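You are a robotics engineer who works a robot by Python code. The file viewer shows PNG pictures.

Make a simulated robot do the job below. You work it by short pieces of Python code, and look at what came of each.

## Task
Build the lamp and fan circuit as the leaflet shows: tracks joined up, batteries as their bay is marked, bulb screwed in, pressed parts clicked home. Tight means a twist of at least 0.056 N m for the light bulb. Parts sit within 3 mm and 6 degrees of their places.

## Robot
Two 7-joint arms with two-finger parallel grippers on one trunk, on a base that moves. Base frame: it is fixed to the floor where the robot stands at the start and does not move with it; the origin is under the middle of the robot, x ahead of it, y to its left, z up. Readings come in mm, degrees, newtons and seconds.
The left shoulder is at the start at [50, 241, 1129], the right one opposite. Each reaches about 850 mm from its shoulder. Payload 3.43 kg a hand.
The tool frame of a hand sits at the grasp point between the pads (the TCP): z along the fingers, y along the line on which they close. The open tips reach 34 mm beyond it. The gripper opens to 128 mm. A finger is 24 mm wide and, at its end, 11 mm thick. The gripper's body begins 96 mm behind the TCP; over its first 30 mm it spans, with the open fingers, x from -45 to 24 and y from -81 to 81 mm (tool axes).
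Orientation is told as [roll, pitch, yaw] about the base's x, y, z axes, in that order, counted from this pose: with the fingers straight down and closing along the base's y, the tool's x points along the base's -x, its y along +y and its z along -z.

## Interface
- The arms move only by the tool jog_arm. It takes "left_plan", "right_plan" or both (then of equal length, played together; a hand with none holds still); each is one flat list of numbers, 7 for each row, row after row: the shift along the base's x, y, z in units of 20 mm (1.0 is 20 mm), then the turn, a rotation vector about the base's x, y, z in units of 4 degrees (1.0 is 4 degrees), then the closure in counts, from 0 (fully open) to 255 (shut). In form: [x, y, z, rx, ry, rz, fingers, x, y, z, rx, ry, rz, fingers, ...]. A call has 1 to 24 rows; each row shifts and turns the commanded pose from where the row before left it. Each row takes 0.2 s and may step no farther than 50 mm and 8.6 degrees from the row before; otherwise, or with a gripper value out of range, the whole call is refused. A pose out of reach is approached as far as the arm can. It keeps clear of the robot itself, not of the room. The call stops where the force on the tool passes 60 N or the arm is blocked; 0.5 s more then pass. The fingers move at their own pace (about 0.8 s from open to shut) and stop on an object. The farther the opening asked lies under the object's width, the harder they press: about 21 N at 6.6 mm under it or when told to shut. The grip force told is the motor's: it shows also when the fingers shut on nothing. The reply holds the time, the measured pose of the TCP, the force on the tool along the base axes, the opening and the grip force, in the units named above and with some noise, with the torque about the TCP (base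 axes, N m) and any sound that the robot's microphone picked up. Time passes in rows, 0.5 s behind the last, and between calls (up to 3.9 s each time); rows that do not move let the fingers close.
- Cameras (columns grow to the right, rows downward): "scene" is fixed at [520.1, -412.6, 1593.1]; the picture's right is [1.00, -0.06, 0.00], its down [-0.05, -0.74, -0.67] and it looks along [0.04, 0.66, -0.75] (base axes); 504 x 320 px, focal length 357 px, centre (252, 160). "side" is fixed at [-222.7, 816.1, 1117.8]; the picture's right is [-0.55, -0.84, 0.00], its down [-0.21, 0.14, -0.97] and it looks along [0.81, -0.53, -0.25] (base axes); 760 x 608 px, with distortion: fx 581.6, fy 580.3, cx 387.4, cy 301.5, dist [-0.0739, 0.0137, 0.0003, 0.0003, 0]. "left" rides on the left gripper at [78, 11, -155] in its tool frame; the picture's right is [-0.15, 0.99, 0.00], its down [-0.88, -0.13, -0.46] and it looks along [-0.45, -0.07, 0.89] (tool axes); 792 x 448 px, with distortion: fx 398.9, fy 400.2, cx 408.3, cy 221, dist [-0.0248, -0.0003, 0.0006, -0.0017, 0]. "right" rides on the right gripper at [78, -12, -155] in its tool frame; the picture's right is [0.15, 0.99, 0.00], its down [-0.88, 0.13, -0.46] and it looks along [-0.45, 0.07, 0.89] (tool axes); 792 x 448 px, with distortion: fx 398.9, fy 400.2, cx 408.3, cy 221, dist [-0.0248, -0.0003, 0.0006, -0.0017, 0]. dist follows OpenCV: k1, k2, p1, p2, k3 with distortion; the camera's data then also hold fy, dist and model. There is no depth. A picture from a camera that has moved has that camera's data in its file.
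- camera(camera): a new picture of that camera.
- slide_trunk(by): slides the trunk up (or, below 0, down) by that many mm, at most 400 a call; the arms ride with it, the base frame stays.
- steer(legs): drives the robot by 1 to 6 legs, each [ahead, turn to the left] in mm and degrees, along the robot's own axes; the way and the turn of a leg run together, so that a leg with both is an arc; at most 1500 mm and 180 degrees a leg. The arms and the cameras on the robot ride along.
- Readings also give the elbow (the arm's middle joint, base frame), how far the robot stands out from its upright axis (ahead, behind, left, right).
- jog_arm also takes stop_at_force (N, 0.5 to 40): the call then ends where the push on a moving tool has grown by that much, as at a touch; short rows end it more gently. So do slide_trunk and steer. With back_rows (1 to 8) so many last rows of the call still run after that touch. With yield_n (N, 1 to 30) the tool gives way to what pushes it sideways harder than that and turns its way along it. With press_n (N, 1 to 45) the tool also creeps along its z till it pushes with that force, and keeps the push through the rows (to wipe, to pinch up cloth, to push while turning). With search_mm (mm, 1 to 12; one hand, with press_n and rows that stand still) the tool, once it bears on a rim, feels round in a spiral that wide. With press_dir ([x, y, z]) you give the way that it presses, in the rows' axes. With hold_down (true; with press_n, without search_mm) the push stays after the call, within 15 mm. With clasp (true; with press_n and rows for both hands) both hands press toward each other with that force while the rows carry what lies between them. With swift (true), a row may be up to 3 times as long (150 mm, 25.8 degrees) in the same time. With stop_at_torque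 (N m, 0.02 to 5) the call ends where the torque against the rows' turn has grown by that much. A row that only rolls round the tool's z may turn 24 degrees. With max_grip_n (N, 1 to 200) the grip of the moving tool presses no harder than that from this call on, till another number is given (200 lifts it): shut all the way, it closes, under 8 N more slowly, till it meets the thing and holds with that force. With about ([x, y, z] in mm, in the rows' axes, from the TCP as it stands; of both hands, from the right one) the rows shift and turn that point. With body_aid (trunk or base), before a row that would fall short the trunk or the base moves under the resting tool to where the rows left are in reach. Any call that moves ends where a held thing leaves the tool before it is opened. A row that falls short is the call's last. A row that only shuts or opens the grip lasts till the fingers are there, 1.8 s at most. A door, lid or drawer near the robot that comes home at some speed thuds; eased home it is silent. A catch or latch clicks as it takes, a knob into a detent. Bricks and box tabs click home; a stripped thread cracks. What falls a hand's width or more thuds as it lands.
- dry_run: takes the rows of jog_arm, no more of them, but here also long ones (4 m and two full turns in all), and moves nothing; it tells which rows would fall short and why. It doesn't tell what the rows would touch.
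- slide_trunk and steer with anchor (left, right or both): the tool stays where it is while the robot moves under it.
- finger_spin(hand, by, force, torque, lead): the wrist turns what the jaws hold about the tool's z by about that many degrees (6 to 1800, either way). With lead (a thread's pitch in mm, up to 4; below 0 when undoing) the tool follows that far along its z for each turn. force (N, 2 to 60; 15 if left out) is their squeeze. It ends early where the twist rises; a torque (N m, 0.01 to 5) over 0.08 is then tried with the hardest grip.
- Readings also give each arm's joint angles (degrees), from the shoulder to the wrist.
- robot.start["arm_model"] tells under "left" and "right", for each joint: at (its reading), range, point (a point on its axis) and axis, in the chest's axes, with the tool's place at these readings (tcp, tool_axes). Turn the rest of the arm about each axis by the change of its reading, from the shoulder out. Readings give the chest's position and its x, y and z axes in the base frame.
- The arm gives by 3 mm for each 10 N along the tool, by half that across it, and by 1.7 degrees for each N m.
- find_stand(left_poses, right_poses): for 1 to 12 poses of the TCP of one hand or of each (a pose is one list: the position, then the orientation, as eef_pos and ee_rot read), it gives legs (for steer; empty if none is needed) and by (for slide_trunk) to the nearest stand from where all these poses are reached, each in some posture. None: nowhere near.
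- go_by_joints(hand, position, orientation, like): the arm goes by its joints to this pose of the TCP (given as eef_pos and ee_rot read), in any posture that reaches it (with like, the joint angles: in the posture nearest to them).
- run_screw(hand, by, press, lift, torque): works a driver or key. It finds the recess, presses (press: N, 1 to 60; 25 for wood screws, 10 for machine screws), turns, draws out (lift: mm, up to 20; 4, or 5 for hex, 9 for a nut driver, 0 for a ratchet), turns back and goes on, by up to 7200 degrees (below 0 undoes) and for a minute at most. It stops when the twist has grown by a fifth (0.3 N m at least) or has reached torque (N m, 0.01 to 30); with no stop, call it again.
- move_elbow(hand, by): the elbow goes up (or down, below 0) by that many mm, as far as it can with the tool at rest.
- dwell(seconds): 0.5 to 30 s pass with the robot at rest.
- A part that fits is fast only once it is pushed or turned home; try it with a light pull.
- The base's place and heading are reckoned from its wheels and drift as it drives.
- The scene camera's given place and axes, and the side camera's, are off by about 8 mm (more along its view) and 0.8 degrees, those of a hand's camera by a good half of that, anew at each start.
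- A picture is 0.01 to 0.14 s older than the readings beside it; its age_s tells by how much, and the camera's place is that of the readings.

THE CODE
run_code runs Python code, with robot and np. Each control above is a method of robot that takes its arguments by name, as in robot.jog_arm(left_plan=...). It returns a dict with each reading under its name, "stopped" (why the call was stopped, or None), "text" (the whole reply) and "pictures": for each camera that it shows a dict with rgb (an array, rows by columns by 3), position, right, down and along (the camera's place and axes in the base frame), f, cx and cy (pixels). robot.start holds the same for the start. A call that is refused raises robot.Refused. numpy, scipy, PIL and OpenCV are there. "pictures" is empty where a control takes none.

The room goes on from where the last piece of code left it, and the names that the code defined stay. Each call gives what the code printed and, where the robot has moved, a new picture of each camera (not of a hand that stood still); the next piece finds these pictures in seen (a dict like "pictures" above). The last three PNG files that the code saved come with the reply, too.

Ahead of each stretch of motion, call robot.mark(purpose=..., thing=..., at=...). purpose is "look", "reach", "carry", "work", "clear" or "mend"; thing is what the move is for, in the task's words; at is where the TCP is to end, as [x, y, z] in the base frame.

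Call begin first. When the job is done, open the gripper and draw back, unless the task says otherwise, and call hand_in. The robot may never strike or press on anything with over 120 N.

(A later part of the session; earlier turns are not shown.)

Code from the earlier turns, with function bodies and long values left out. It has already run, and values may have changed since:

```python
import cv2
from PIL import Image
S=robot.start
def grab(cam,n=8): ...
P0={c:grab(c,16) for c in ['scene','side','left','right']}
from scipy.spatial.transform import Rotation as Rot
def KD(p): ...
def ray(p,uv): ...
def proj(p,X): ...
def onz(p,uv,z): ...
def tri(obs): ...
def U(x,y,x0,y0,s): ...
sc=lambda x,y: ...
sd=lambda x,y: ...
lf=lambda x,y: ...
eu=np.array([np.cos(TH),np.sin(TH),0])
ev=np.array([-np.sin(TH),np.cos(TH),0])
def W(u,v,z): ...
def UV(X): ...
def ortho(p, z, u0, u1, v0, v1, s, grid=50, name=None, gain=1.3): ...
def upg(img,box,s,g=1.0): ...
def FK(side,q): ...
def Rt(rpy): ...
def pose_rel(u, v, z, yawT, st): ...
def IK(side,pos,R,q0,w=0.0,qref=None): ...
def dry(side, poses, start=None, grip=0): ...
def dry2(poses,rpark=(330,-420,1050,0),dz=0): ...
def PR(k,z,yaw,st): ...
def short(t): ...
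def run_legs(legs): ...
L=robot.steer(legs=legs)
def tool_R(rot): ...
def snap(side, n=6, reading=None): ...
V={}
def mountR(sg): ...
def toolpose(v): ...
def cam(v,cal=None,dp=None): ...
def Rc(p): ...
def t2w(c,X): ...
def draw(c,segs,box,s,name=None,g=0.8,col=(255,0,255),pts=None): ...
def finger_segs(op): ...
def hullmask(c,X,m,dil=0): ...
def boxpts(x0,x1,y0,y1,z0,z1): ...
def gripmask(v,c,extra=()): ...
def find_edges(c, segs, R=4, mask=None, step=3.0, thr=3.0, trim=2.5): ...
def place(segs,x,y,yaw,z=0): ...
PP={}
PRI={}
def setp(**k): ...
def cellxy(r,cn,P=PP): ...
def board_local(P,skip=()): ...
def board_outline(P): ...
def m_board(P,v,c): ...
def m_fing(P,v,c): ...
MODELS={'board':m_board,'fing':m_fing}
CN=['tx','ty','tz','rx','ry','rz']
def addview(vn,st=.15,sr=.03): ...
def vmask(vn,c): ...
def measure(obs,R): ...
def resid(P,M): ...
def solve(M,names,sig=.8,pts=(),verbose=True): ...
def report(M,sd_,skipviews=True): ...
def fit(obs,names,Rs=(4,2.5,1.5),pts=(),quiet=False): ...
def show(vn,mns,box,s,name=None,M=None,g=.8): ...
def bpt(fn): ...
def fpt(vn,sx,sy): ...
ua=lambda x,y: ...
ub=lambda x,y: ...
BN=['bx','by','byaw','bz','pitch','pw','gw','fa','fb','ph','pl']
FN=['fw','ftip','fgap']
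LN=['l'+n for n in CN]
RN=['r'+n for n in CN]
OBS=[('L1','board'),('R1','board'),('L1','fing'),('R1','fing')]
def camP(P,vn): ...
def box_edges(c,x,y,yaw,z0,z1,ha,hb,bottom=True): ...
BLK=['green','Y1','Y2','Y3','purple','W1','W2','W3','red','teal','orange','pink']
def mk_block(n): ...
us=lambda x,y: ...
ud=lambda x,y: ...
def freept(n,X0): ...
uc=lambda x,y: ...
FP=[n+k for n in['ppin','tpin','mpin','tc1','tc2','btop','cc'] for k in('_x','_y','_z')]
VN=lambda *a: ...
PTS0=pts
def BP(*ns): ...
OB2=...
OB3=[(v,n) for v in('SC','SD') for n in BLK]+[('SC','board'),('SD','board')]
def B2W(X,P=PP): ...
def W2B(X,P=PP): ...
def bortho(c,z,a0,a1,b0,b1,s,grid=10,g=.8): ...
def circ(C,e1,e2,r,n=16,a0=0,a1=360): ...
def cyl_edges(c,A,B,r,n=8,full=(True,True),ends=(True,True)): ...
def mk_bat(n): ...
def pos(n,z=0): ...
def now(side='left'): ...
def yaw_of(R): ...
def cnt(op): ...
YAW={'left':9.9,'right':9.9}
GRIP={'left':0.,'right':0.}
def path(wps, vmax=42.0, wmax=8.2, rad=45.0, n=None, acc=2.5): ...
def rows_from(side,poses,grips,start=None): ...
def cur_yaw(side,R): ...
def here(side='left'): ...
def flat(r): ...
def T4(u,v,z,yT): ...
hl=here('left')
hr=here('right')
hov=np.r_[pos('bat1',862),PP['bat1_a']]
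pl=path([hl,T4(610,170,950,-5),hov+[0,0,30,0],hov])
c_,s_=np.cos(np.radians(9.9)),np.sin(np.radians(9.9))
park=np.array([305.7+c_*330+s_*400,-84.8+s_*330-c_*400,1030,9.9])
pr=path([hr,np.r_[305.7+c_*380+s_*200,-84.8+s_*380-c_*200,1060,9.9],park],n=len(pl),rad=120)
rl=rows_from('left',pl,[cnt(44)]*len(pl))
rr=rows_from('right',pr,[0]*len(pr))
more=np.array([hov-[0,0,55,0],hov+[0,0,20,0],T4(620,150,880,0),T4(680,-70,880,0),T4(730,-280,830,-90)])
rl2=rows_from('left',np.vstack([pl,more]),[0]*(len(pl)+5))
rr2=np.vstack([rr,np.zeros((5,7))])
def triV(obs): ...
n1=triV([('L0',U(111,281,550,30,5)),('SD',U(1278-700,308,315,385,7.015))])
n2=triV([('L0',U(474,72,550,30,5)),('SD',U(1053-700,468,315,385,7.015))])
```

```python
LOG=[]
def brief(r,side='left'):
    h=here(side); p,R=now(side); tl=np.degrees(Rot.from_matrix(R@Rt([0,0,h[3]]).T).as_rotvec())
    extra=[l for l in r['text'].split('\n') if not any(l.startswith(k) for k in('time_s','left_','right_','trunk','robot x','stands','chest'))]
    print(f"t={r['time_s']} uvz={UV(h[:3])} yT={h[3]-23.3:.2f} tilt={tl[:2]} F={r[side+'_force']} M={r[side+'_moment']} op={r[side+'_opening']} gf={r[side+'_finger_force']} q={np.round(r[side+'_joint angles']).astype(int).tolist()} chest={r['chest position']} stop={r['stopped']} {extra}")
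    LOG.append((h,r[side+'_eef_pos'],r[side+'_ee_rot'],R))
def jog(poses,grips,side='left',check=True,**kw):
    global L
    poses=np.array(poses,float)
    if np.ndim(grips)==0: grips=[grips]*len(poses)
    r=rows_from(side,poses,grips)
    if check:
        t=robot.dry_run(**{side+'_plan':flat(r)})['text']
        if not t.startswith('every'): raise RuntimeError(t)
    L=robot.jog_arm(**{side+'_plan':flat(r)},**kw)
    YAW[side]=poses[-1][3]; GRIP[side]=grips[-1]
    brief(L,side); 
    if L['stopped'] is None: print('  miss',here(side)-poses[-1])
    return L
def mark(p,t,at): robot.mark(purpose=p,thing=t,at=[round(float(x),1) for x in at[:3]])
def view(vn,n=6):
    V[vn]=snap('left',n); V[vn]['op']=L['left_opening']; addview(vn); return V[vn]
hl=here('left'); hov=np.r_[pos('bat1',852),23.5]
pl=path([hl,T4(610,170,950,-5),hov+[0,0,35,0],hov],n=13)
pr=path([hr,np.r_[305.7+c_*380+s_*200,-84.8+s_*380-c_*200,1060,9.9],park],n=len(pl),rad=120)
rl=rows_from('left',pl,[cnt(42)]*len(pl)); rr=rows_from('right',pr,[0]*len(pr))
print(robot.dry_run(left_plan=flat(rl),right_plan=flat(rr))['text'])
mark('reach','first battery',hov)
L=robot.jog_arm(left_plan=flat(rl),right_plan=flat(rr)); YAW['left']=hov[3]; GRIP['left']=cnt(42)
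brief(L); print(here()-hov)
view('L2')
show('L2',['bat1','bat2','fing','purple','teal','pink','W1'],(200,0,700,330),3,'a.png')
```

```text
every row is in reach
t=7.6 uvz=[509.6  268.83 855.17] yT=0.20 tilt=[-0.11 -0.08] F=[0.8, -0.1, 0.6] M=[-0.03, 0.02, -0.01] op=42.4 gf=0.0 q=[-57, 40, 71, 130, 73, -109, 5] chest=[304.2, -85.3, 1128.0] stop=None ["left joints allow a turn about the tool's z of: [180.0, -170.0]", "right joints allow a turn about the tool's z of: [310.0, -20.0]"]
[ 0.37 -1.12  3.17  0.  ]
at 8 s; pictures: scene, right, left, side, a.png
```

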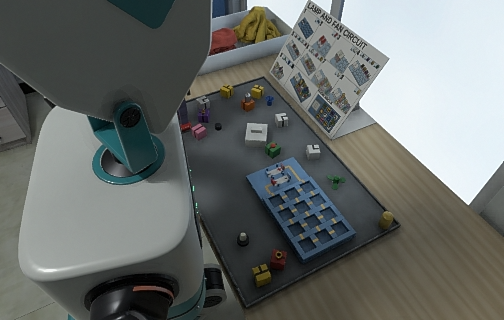

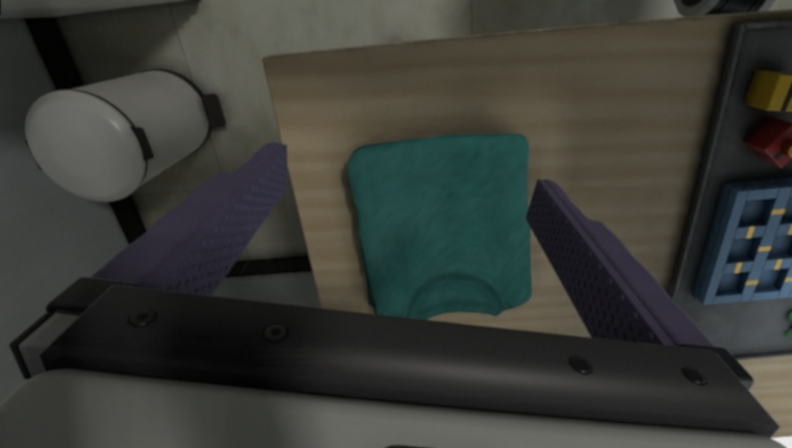

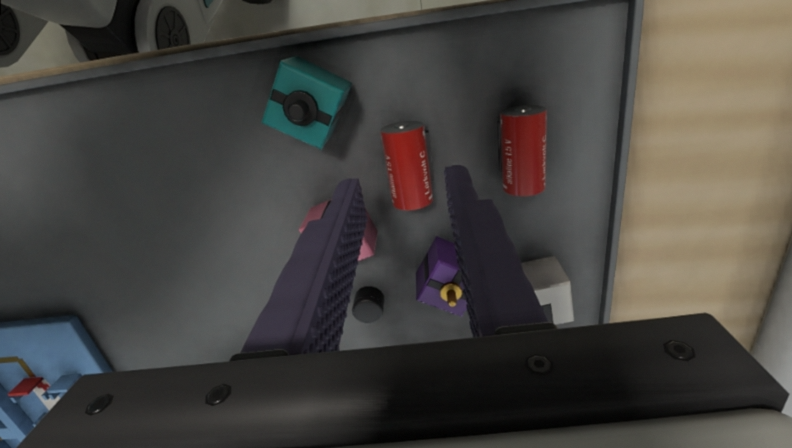

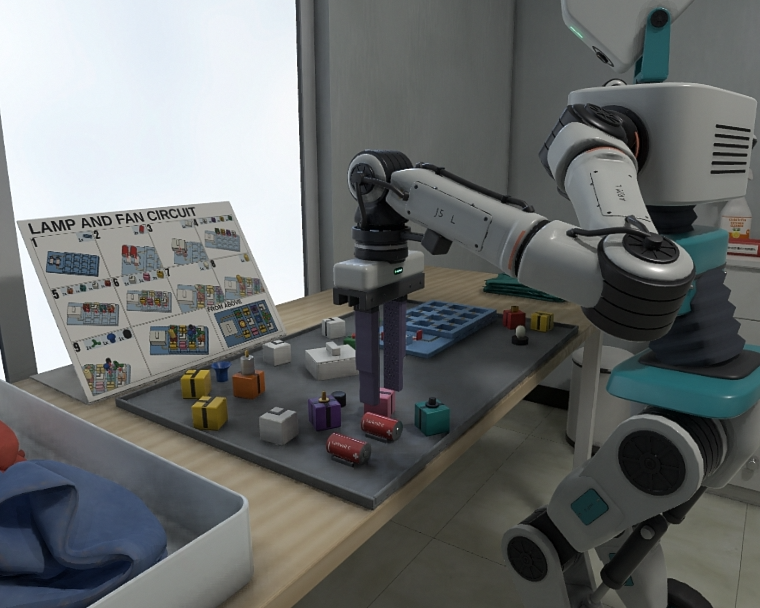

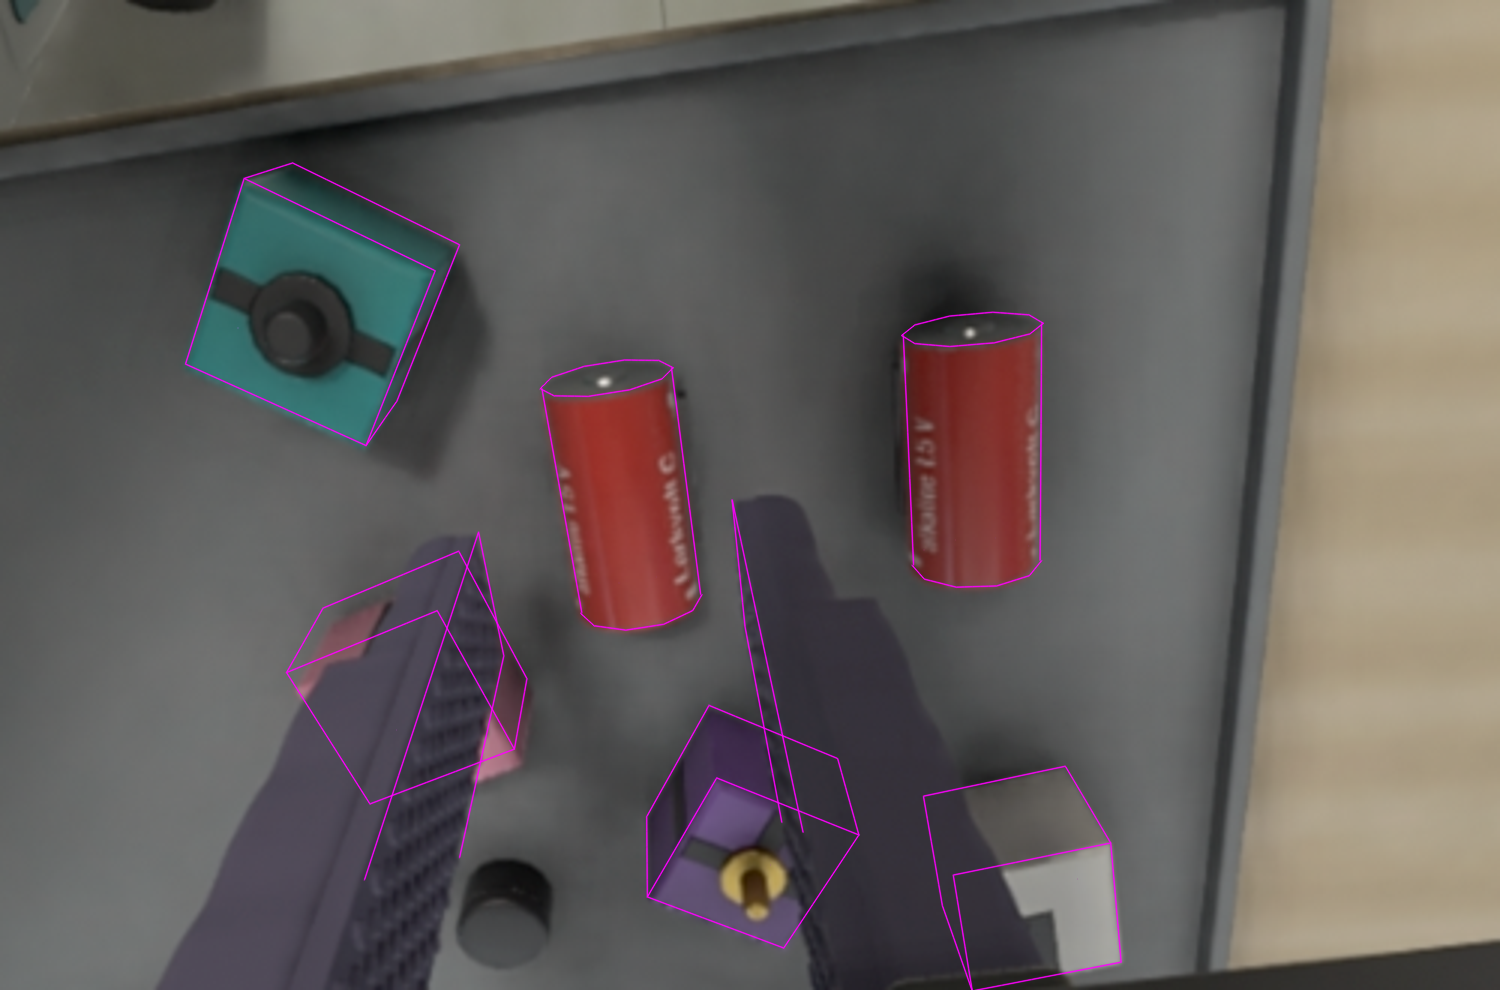

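```python
print(L['left_eef_pos'],L['left_elbow'],V['L2']['tp'][0],here(),hov)
p=snap('left',4); print(toolpose(p)[0], np.abs(p['f32']-V['L2']['f32']).mean())
fl=cv2.calcOpticalFlowFarneback(cv2.cvtColor(V['L2']['rgb'],7),cv2.cvtColor(p['rgb'],7),None,.5,2,25,3,7,1.5,0)
print(fl[125:200,385:430].mean((0,1)),fl[70:140,270:340].mean((0,1)))
print(robot.camera(camera='left').keys())
```

```text
[359.7, 451.6, 855.1] [94.5, 342.5, 999.4] [361.71 448.47 855.17] [361.71 448.47 855.17  23.5 ] [361.33 449.6  852.    23.5 ]
[361.71 448.47 855.17] 0.9167513
[0. 0.] [-0.01 -0.  ]
dict_keys(['stopped', 'text', 'taken', 'pictures'])
at 8 s; pictures: none, as the robot has not moved
```

```python
print(L['text'])
for s in('left','right'):
    p=dict(L['pictures'][s],side=s); print(s,toolpose(p)[0],L[s+'_eef_pos'],now(s)[0],p['age_s'])
    t,T,_,_=FK(s,L[s+'_joint angles']); print(' FK',np.array(L['chest axes']).T@t+L['chest position'])
print(park)
OB4=[('L2',n) for n in['bat1','bat2','teal','W1','purple','fing']]+[(v,n) for v in('L0','SD') for n in('bat1','bat2')]
setp(**{'L2'+n:(0,2. if n[0]=='t' else .05) for n in CN})
M=fit(OBS+OB2[:-1]+[o for o in OB3 if o[1]!='pink']+OB4,BP(*BLK,'bat1','bat2')+['bs','bh','tz','br','bl','bzc']+BN+FN+LN+RN+VN('SC','SD','L0','L1','R1','L2')+FP,Rs=(3,1.5),pts=PTS0[11:],quiet=True)
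print({n:round(PP[n],2) for n in LN+VN('L2')+['bs','bh','tz','br','bl','bzc','bz','pitch','fgap']+BP('bat1')})
```

```text
time_s: 7.6
left_eef_pos: [359.7, 451.6, 855.1]
left_ee_rot: [-0.1, 0.0, 23.5]
left_force: [0.8, -0.1, 0.6]
left_moment: [-0.03, 0.02, -0.01]
left_opening: 42.4
left_finger_force: 0.0
left_joint angles: [-56.6, 40.5, 71.2, 129.5, 73.0, -108.6, 5.0]
left_elbow: [94.5, 342.5, 999.4]
right_eef_pos: [699.0, -423.1, 1029.6]
right_ee_rot: [0.1, -0.1, 9.9]
right_force: [-0.2, 0.0, -0.4]
right_moment: [0.02, 0.04, -0.02]
right_opening: 128.0
right_finger_force: 0.0
right_joint angles: [109.8, 84.5, -83.3, 117.6, -75.2, 112.2, -143.8]
right_elbow: [494.1, -608.6, 1145.0]
left joints allow a turn about the tool's z of: [180.0, -170.0]
right joints allow a turn about the tool's z of: [310.0, -20.0]
trunk travel left (down, up): [-300.0, 101.0]
robot x, y, heading: [305.9, -84.8, 9.9]
stands out: [378.0, 280.0, 587.0, 609.0]
chest position: [304.2, -85.3, 1128.0]
chest axes: [[0.9851, 0.1721, 0.0], [-0.1721, 0.9851, 0.0], [0.0, 0.0, 1.0]]
Traceback (most recent call last):
  File "code22", line 4, in <module>
    p=dict(L['pictures'][s],side=s); print(s,toolpose(p)[0],L[s+'_eef_pos'],now(s)[0],p['age_s'])
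           ~~~~~~~~~~~~~^^^
KeyError: 'left'
at 8 s; pictures: none, as the robot has not moved
```

```python
print(L['pictures'].keys())
for s in('left','right'):
    t,T,_,_=FK(s,L[s+'_joint angles']); print(s,L[s+'_eef_pos'],now(s)[0],' FK',np.array(L['chest axes']).T@t+L['chest position'])
print(park)
OB4=[('L2',n) for n in['bat1','bat2','teal','W1','purple','fing']]+[(v,n) for v in('L0','SD') for n in('bat1','bat2')]
setp(**{'L2'+n:(0,2. if n[0]=='t' else .05) for n in CN})
M=fit(OBS+OB2[:-1]+[o for o in OB3 if o[1]!='pink']+OB4,BP(*BLK,'bat1','bat2')+['bs','bh','tz','br','bl','bzc']+BN+FN+LN+RN+VN('SC','SD','L0','L1','R1','L2')+FP,Rs=(3,1.5),pts=PTS0[11:],quiet=True)
print({n:round(float(PP[n]),2) for n in LN+VN('L2')+['bs','bh','tz','br','bl','bzc','bz','pitch','fgap']+BP('bat1')})
```

```text
dict_keys([])
left [359.7, 451.6, 855.1] [361.71 448.47 855.17]  FK [359.99 450.61 854.01]
right [699.0, -423.1, 1029.6] [ 699.62 -424.   1029.39]  FK [ 698.1 -423.  1029.4]
[ 699.56 -422.11 1030.      9.9 ]
{'ltx': 1.27, 'lty': 3.32, 'ltz': 0.83, 'lrx': 0.44, 'lry': 0.04, 'lrz': -0.5, 'L2tx': -0.48, 'L2ty': 0.17, 'L2tz': 0.08, 'L2rx': -0.0, 'L2ry': -0.01, 'L2rz': -0.02, 'bs': 33.86, 'bh': 30.98, 'tz': 767.91, 'br': 12.67, 'bl': 47.98, 'bzc': 10.52, 'bz': 789.5, 'pitch': 49.82, 'fgap': 0.41, 'bat1_x': 361.09, 'bat1_y': 449.82, 'bat1_a': 23.49}
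at 8 s; pictures: none, as the robot has not moved
```

```python
L=robot.dwell(seconds=0.5); brief(L); print(L['left_eef_pos'],L['left_ee_rot'],L['left_elbow'],L['left_joint angles'],here())
```

```text
t=8.1 uvz=[509.63 268.8  855.51] yT=0.24 tilt=[-0.06 -0.1 ] F=[0.8, 0.6, -0.8] M=[0.0, 0.02, 0.01] op=42.4 gf=0.0 q=[-57, 40, 71, 130, 73, -109, 5] chest=[304.2, -85.3, 1128.0] stop=None []
[359.8, 451.6, 855.4] [-0.1, -0.1, 23.6] [94.5, 342.5, 999.4] [-56.6, 40.5, 71.2, 129.5, 73.0, -108.6, 5.1] [361.74 448.46 855.51  23.54]
at 8 s; pictures: scene, side
```

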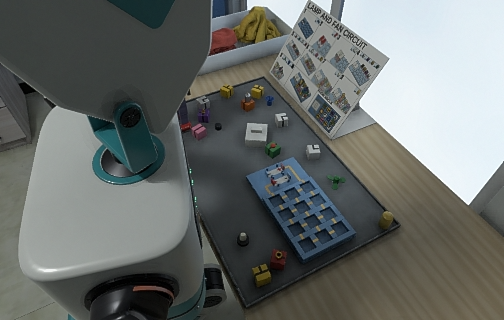

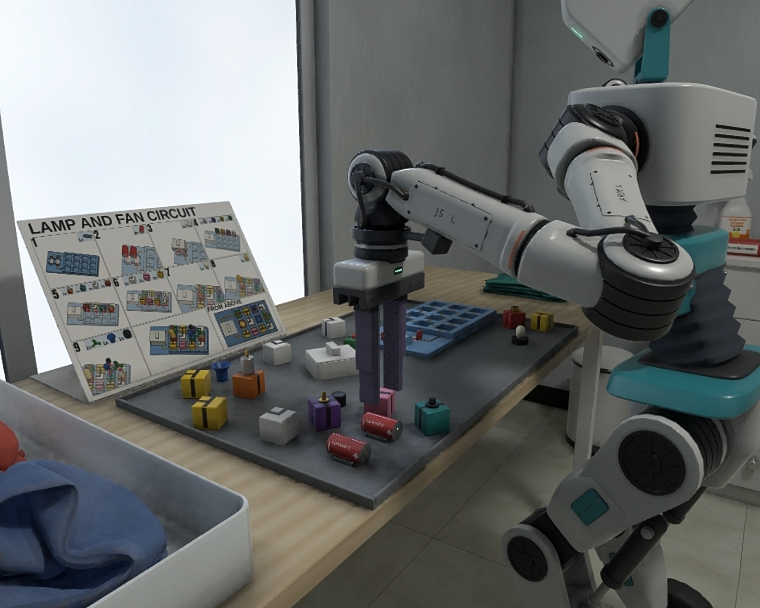

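```python
def tcp_in(vn): 
    c=camP(PP,vn); return np.r_[c['tool'][0],cur_yaw('left',c['tool'][1])]
def off(vn): return tcp_in(vn)-np.r_[V[vn]['tp'][0],cur_yaw('left',V[vn]['tp'][1])]
g=np.r_[pos('bat1',808.3)-0.7*eu,PP['bat1_a']]-off('L2')
print(g,here())
pl=path([here(),g],vmax=16)
mark('reach','first battery',g)
jog(np.vstack([pl,g,g]),[cnt(42)]*(len(pl)+1)+[255])
print(L['left_eef_pos'],here())
view('L3')
show('L3',['bat1','bat2','teal','fing'],(230,60,630,330),3.8,'a.png')
```

```text
[360.92 449.37 808.22  23.51] [361.74 448.46 855.51  23.54]
t=10.3 uvz=[509.56 273.28 803.97] yT=0.25 tilt=[ 0.15 -0.01] F=[-1.0, 2.4, -0.3] M=[0.06, 0.01, -0.05] op=28.2 gf=21.3 q=[-56, 38, 62, 127, 66, -101, 3] chest=[304.1, -85.1, 1128.0] stop=None ["left joints allow a turn about the tool's z of: [170.0, -170.0]"]
  miss [-1.02  3.18 -4.25  0.04]
[360.3, 453.6, 805.3] [359.91 452.55 803.97  23.55]
at 10 s; pictures: scene, left, side, a.png
```

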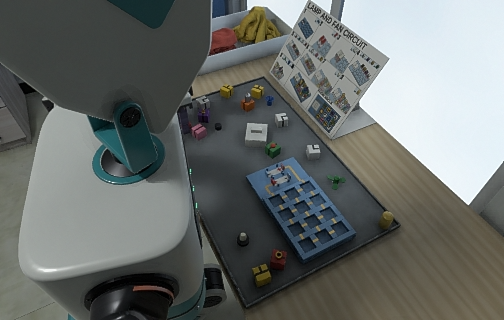

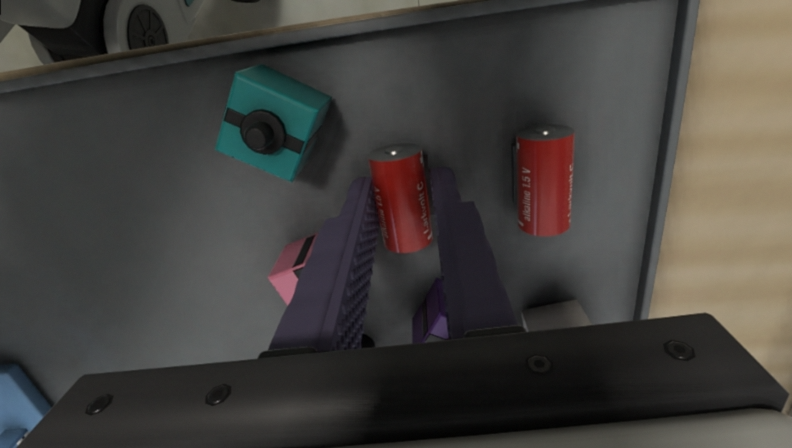

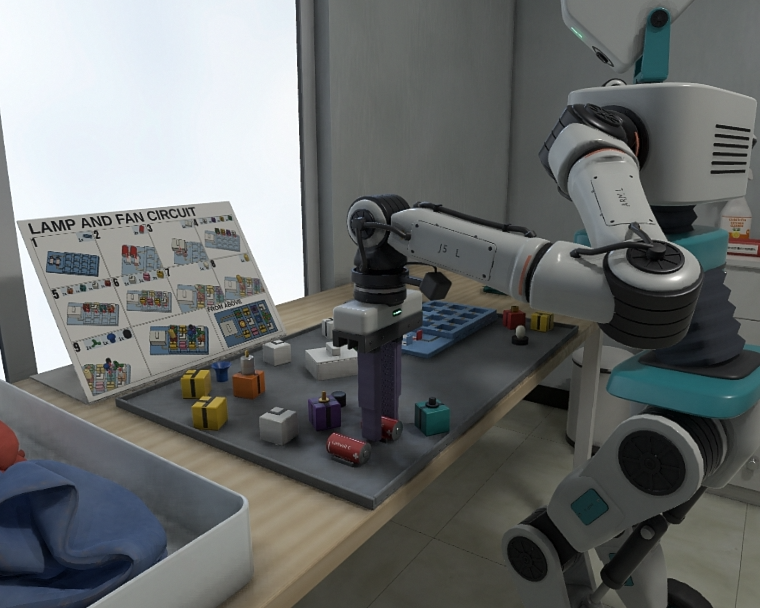

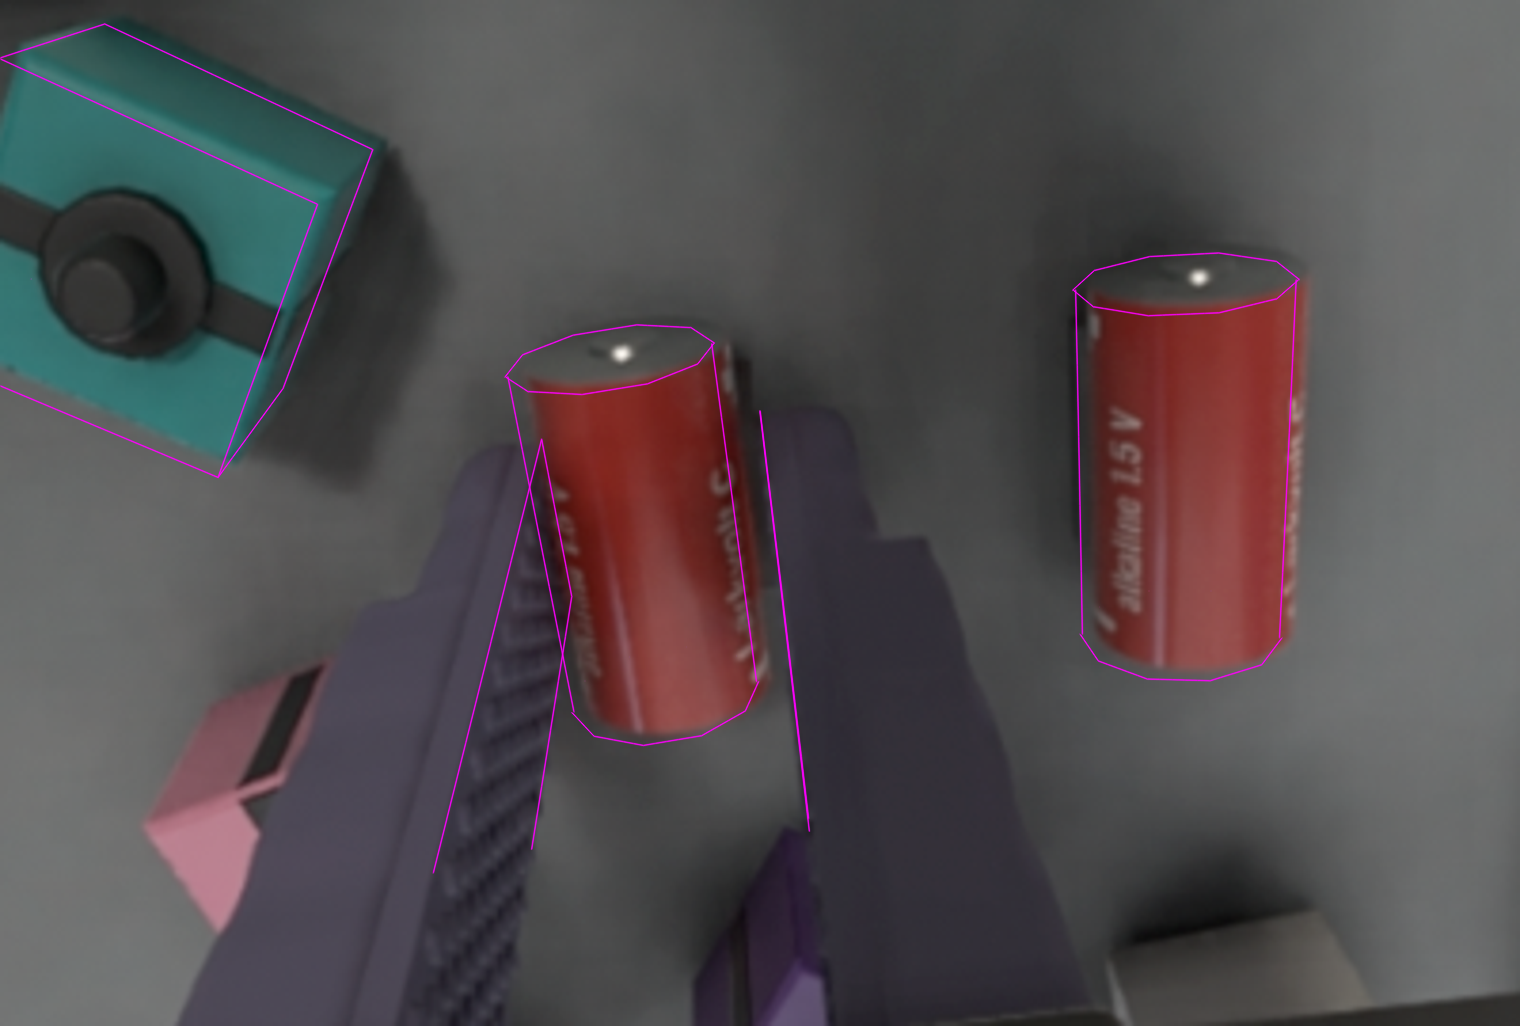

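```python
setp(**{'L3'+n:(0,2. if n[0]=='t' else .05) for n in CN})
M=fit([('L3','teal'),('L3','bat2')],VN('L3'),Rs=(6,4,2,1.5)); print([round(PP[n],2) for n in VN('L3')])
print('L2',tcp_in('L2'),'L3',tcp_in('L3'),'delta',tcp_in('L3')-tcp_in('L2'))
for s in('left',):
    t,T,_,_=FK(s,L[s+'_joint angles']); print(' FK',np.array(L['chest axes']).T@t+L['chest position'],L['left_ee_rot'],L['robot x, y, heading'],L['chest axes'])
print([snap('left',1)['position'] for i in range(3)], seen['left']['position'])
s2=grab('side',6); upg(s2['rgb'],(320,385,420,470),12,.7).save('b.png')
upg(P0['side']['rgb'],(320,405,410,470),14,.6).save('c.png')
show('L3',['bat2','teal'],(200,50,600,280),3.8,'a.png')
```

```text
L3/teal:n155,m0.31 L3/bat2:n97,m0.36
[np.float64(1.35), np.float64(-1.5), np.float64(1.14), np.float64(-0.03), np.float64(-0.02), np.float64(0.01)]
L2 [361.23 448.64 855.24  23.48] L3 [361.26 451.05 805.11  23.56] delta [  0.03   2.4  -50.13   0.07]
 FK [359.65 453.16 803.36] [0.0, 0.0, 23.6] [305.9, -84.8, 9.9] [[0.9851, 0.1721, 0.0001], [-0.1721, 0.9851, -0.0002], [-0.0001, 0.0002, 1.0]]
[array([284. , 431.5, 959.2]), array([284. , 431.5, 959.2]), array([284. , 431.5, 959.2])] [284.  431.5 959.2]
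at 10 s; pictures: b.png, c.png, a.png
```

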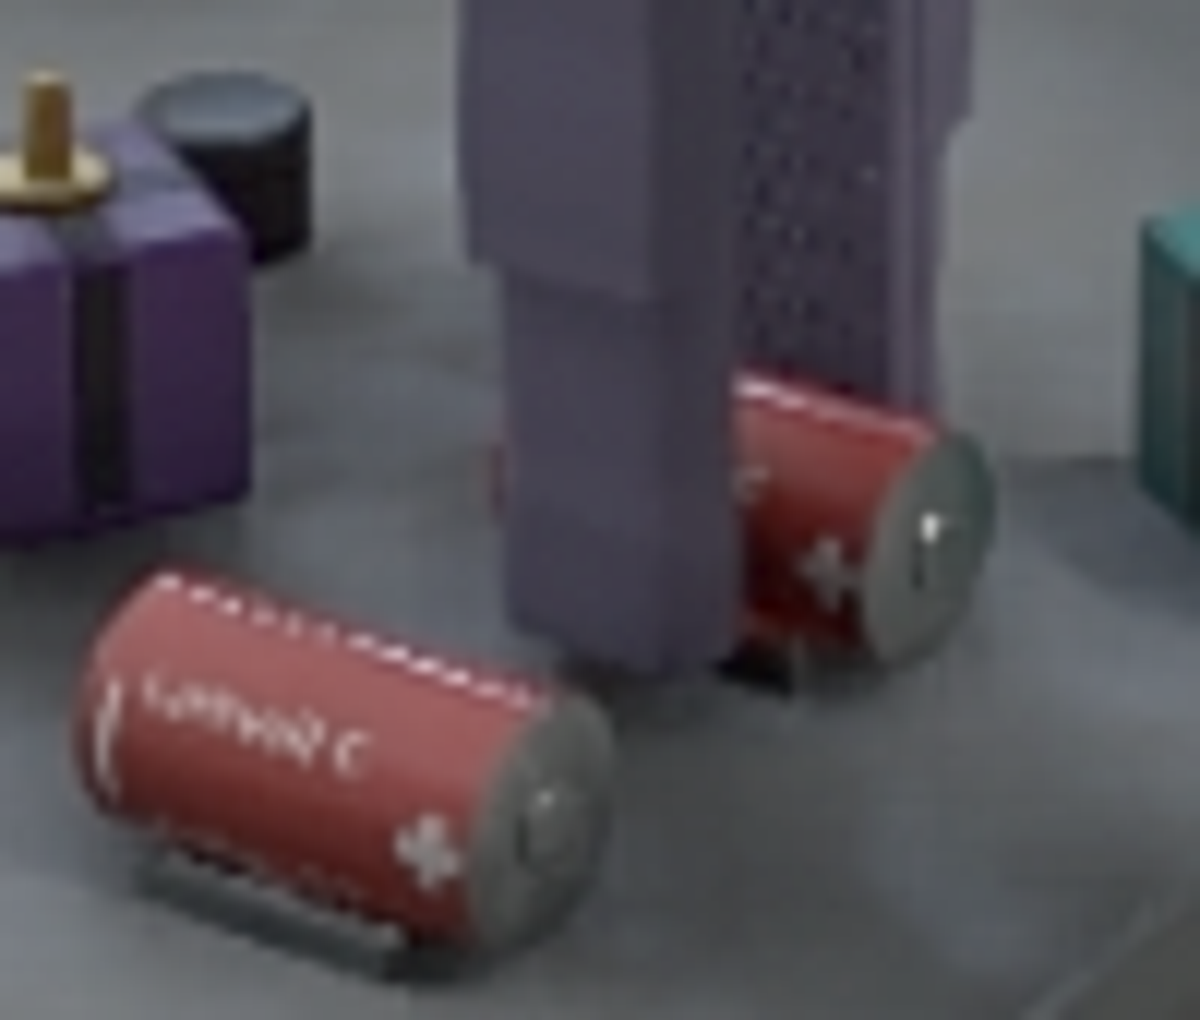

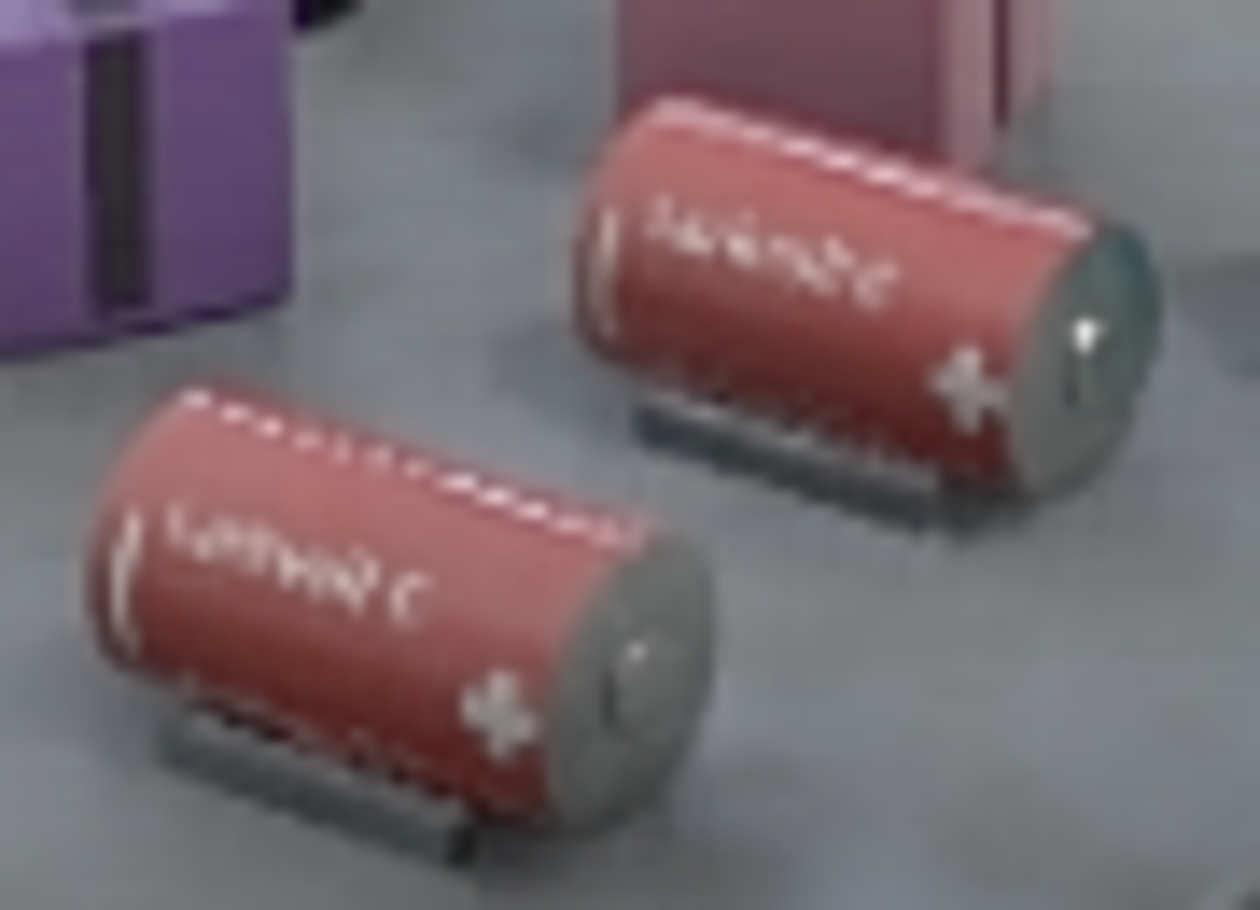

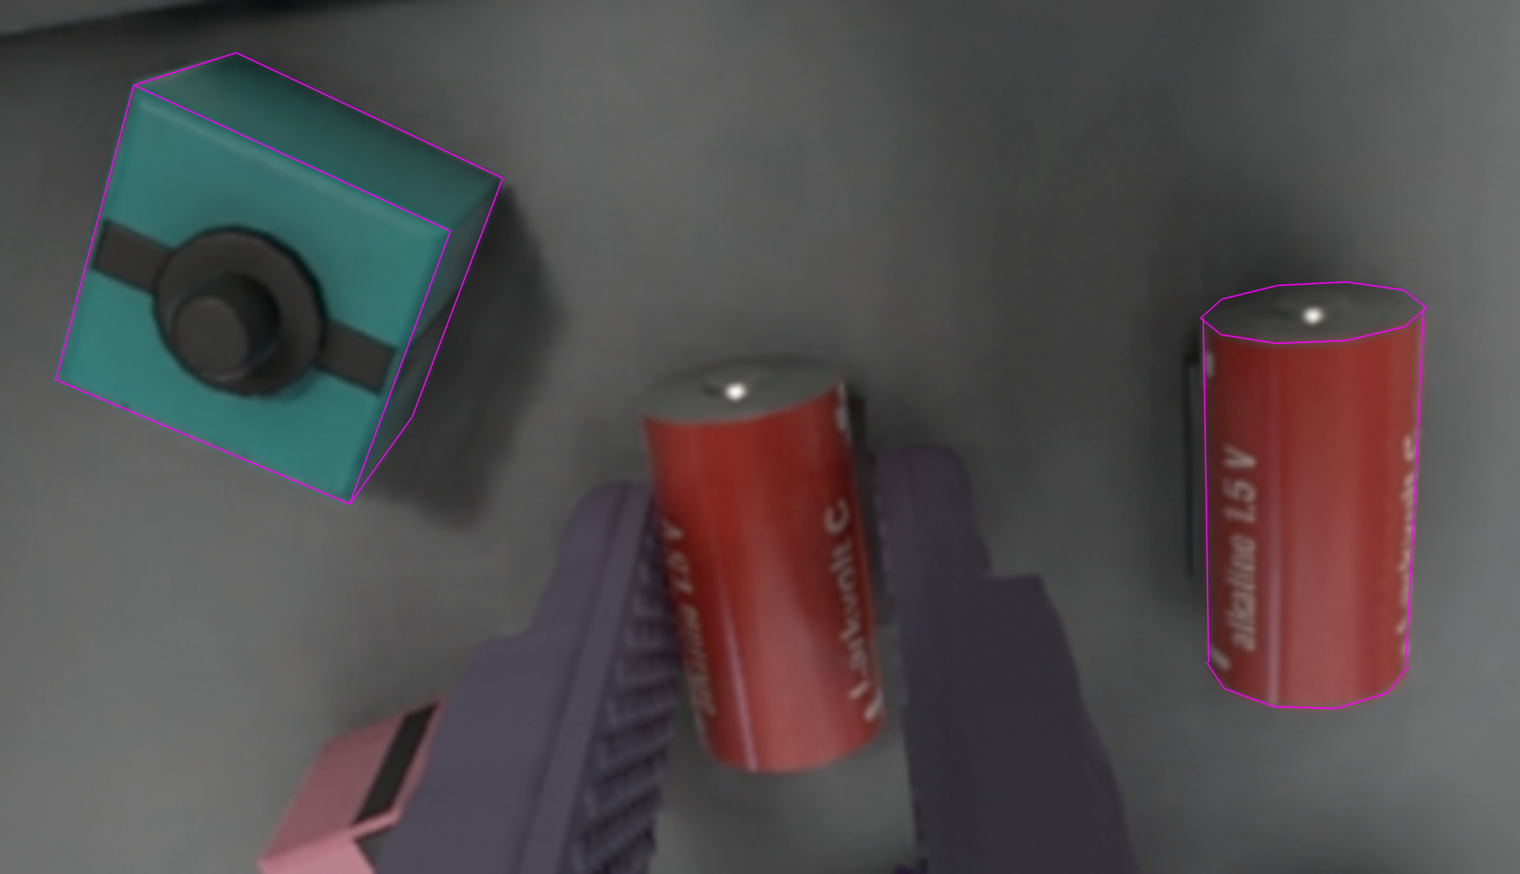

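```python
def rd_pose(r,side='left'): return np.array(r[side+'_eef_pos'],float),Rt(r[side+'_ee_rot'])
V['L0']['tp']=rd_pose(S)
V['L1']['tp']=(np.array([583.1,254.9,1012.7]),Rt([0,-.1,9.9])); V['R1']['tp']=(np.array([605.6,-37.2,1084.5]),Rt([0,-.1,9.9]))
V['L2']['tp']=(np.array([359.75,451.6,855.15]),Rt([-.1,-.05,23.55])); V['L3']['tp']=rd_pose(L)
def addview(vn,st=.25,sr=.08): setp(**{vn+n:(0,st if n[0]=='t' else sr) for n in CN})
for k in('L1','R1','L2','L3'): addview(k)
for k in BP('teal','bat1','bat2','W1','purple'):
    if k.endswith('_y'): PP[k]+=2.9
    if k.endswith('_x'): PP[k]-=1.3
PP['L0ty']+=2.9;PP['L0tx']-=1.3
for k in list(PRI):
    if k[-2:] in('_x','_y','_a'): PRI[k]=(PP[k],10.)
OBA=OBS+OB2[:-1]+[o for o in OB3 if o[1]!='pink']+OB4+[('L3','teal'),('L3','bat2')]
NA=BP(*BLK,'bat1','bat2')+['bs','bh','tz','br','bl','bzc']+BN+FN+LN+RN+VN('SC','SD','L0','L1','R1','L2','L3')+FP
M=fit(OBA,NA,Rs=(4,2.5,1.5),pts=PTS0[11:],quiet=True)
def pv(names): print(' '.join(f'{n}={PP[n]:.2f}' for n in names))
pv(LN+VN('L1','L2','L3')+['bs','bh','tz','br','bl','bzc','fgap']+BN+BP('bat1'))
print(' '.join(f'{vn}/{mn}:{np.median(abs(r)):.2f}' for (vn,mn,_),r in zip(M,resid(PP,M)) if vn[0]!='S'))
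setp(b1_x=(PP['bat1_x'],3),b1_y=(PP['bat1_y'],3),b1_a=(PP['bat1_a'],2)); MODELS['b1']=mk_bat('b1'); MODELS['held_b1']=MODELS['b1']
fit([('L3','held_b1')],BP('b1'),Rs=(4,2,1.5)); print(tcp_in('L3'))
show('L3',['b1'],(330,120,480,270),6,'a.png')
```

```text
ltx=1.09 lty=3.53 ltz=0.98 lrx=0.43 lry=0.06 lrz=-0.37 L1tx=-0.04 L1ty=0.25 L1tz=0.06 L1rx=0.07 L1ry=0.04 L1rz=0.14 L2tx=0.29 L2ty=-0.33 L2tz=0.07 L2rx=-0.06 L2ry=-0.03 L2rz=-0.05 L3tx=-0.20 L3ty=0.12 L3tz=-0.26 L3rx=-0.01 L3ry=-0.06 L3rz=-0.03 bs=33.89 bh=31.08 tz=767.03 br=12.66 bl=48.02 bzc=10.66 fgap=0.34 bx=707.15 by=81.26 byaw=23.19 bz=788.70 pitch=49.93 pw=34.81 gw=6.10 fa=80.09 fb=103.19 ph=12.47 pl=199.57 bat1_x=360.16 bat1_y=452.56 bat1_a=23.42
L1/board:0.17 R1/board:0.14 L1/fing:0.08 R1/fing:0.12 L1/green:0.33 L1/W3:0.14 L1/Y1:0.13 L1/orange:0.19 L1/red:0.20 L1/Y3:0.23 R1/green:0.11 R1/red:0.43 R1/Y3:0.37 L0/Y2:0.13 L0/W1:0.15 L0/purple:0.14 L0/teal:0.16 L2/bat1:0.30 L2/bat2:0.33 L2/teal:0.23 L2/W1:0.19 L2/purple:0.18 L2/fing:0.25 L0/bat1:0.24 L0/bat2:0.21 L3/teal:0.25 L3/bat2:0.33
b1_x=360.27(0.09) b1_y=452.80(0.07) b1_a=23.13(0.27)
L3/held_b1:n101,m0.37
[360.1  453.72 805.04  23.57]
at 10 s; pictures: a.png
```

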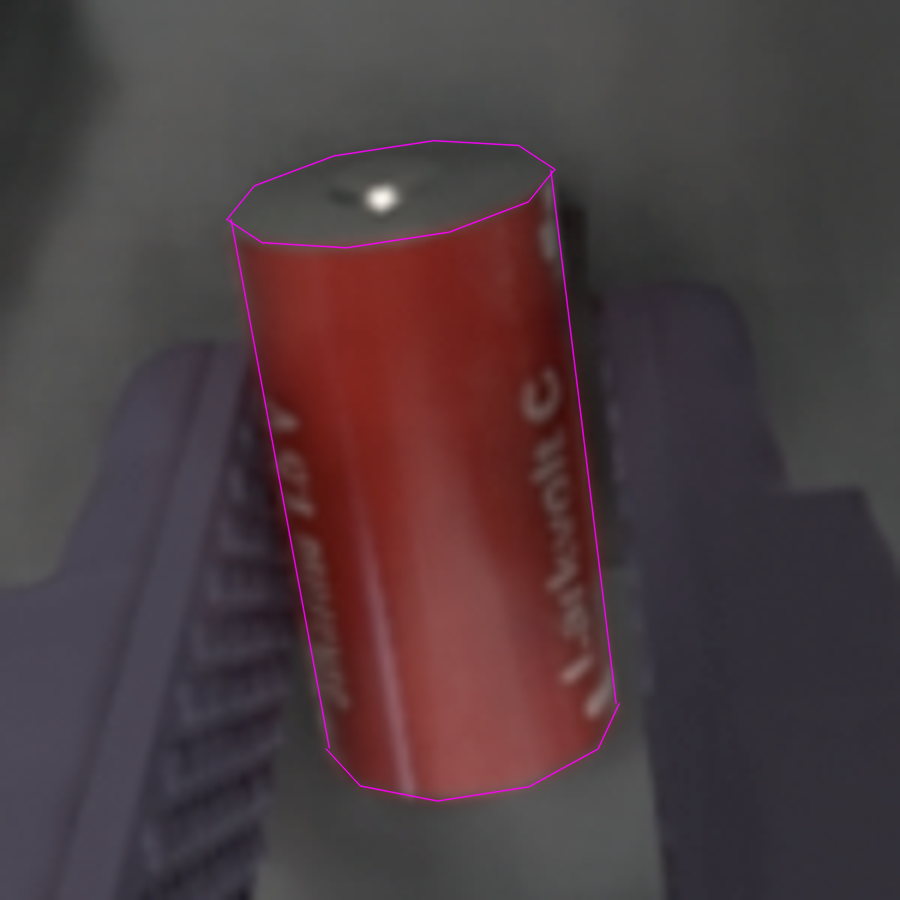

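```python
RD={'left':L,'right':L}
CMD={'left':np.array([360.3,453.6,805.3,23.55]),'right':np.r_[L['right_eef_pos'],9.9]}   # my bookkeeping of the commanded pose
def now(side='left'): return rd_pose(L,side)
def rows_from(side,poses,grips,start=None):
    p=np.array(CMD[side] if start is None else start,float); out=[]
    for q,g in zip(poses,grips):
        d=q-p; out.append([d[0]/20,d[1]/20,d[2]/20,0,0,d[3]/4,g]); p=q
    return np.array(out)
def brief(r,side='left'):
    h=here(side)
    extra=[l for l in r['text'].split('\n') if not any(l.startswith(k) for k in('time_s','left_','right_','trunk','robot x','stands','chest','left joints allow','right joints allow'))]
    print(f"t={r['time_s']} xyz={h[:3]} uv={UV(h[:3])[:2]} yT={h[3]-23.3:.1f} rp={r[side+'_ee_rot'][:2]} F={r[side+'_force']} M={r[side+'_moment']} op={r[side+'_opening']} gf={r[side+'_finger_force']} q={np.round(r[side+'_joint angles']).astype(int).tolist()} cz={r['chest position'][2]} elb={r[side+'_elbow'][2]} stop={r['stopped']} {extra}")
def jog(poses,grips,side='left',check=True,**kw):
    global L
    poses=np.array(poses,float)
    if np.ndim(grips)==0: grips=[grips]*len(poses)
    r=rows_from(side,poses,grips)
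    if check:
        t=robot.dry_run(**{side+'_plan':flat(r)})['text']
        if not t.startswith('every'): raise RuntimeError(t)
    L=robot.jog_arm(**{side+'_plan':flat(r)},**kw)
    YAW[side]=poses[-1][3]; GRIP[side]=grips[-1]; CMD[side]=poses[-1].copy()
    brief(L,side); print('  read-cmd',here(side)-CMD[side])
    return L
def view(vn,n=6):
    V[vn]=snap('left',n); V[vn]['op']=L['left_opening']; V[vn]['tp']=rd_pose(L); addview(vn); return V[vn]
c0=CMD['left'].copy(); g=c0+np.r_[-0.9*ev,0]+[0,0,4.5,0]
mark('mend','first battery (grip above the rails)',g)
jog([c0,(c0+g)/2,g,g,g],[cnt(35)]*4+[255])
view('L4')
show('L4',['b1'],(330,120,480,270),4,'a.png')
```

```text
t=12.5 xyz=[360.3 450.7 809.1] uv=[509.19 271.43] yT=0.3 rp=[0.2, -0.1] F=[-1.0, 1.8, 0.0] M=[0.03, 0.04, -0.01] op=24.6 gf=20.6 q=[-56, 38, 63, 128, 66, -102, 3] cz=1128.0 elb=993.0 stop=None []
  read-cmd [-0.36 -2.07 -0.7   0.05]
at 13 s; pictures: scene, left, side, a.png
```

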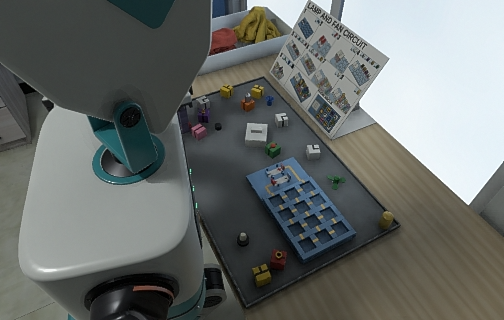

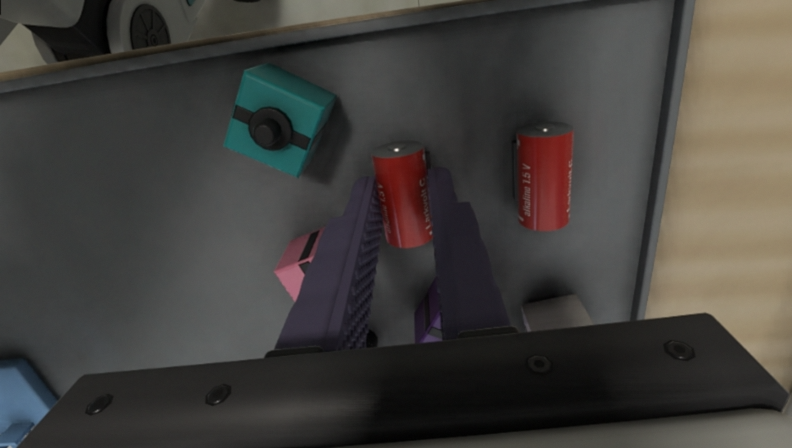

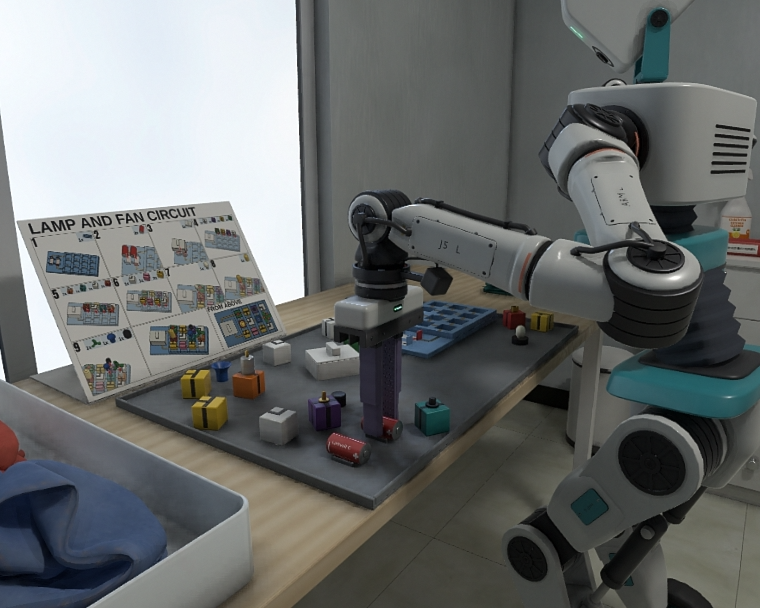

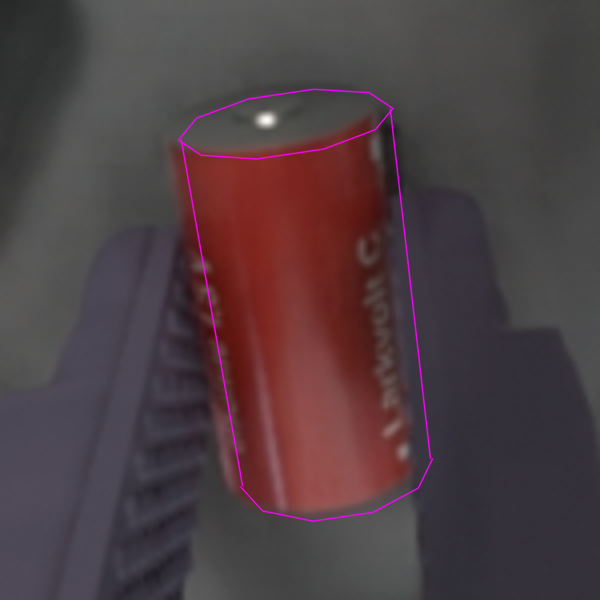

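```python
CMD['left']=np.array([361.5,450.3,809.4,23.5])
def BW(a,b,z,yB=0): return np.r_[B2W([a,b,0])[0][:2],z,PP['byaw']+yB]
h=BW(0,136.1,843)
c0=CMD['left']; pl=path([c0,c0+[0,0,75,0],T4(630,140,885,0),h+[0,0,38,0],h],rad=[35,80,30])
mark('carry','first battery',h); print(len(pl))
jog(pl,255)
view('L5')
show('L5',['board'],(0,0,792,400),2,'a.png')
```

```text
14
t=15.7 xyz=[653.  207.5 843.4] uv=[681.82 -67.71] yT=-0.1 rp=[0.1, 0.0] F=[-1.0, -0.3, 0.2] M=[0.0, -0.01, 0.0] op=24.6 gf=21.3 q=[-59, 136, 42, 118, 99, -58, 76] cz=1129.3 elb=1240.2 stop=None []
  read-cmd [-0.56  1.13  0.4   0.01]
at 16 s; pictures: scene, left, side, a.png
```

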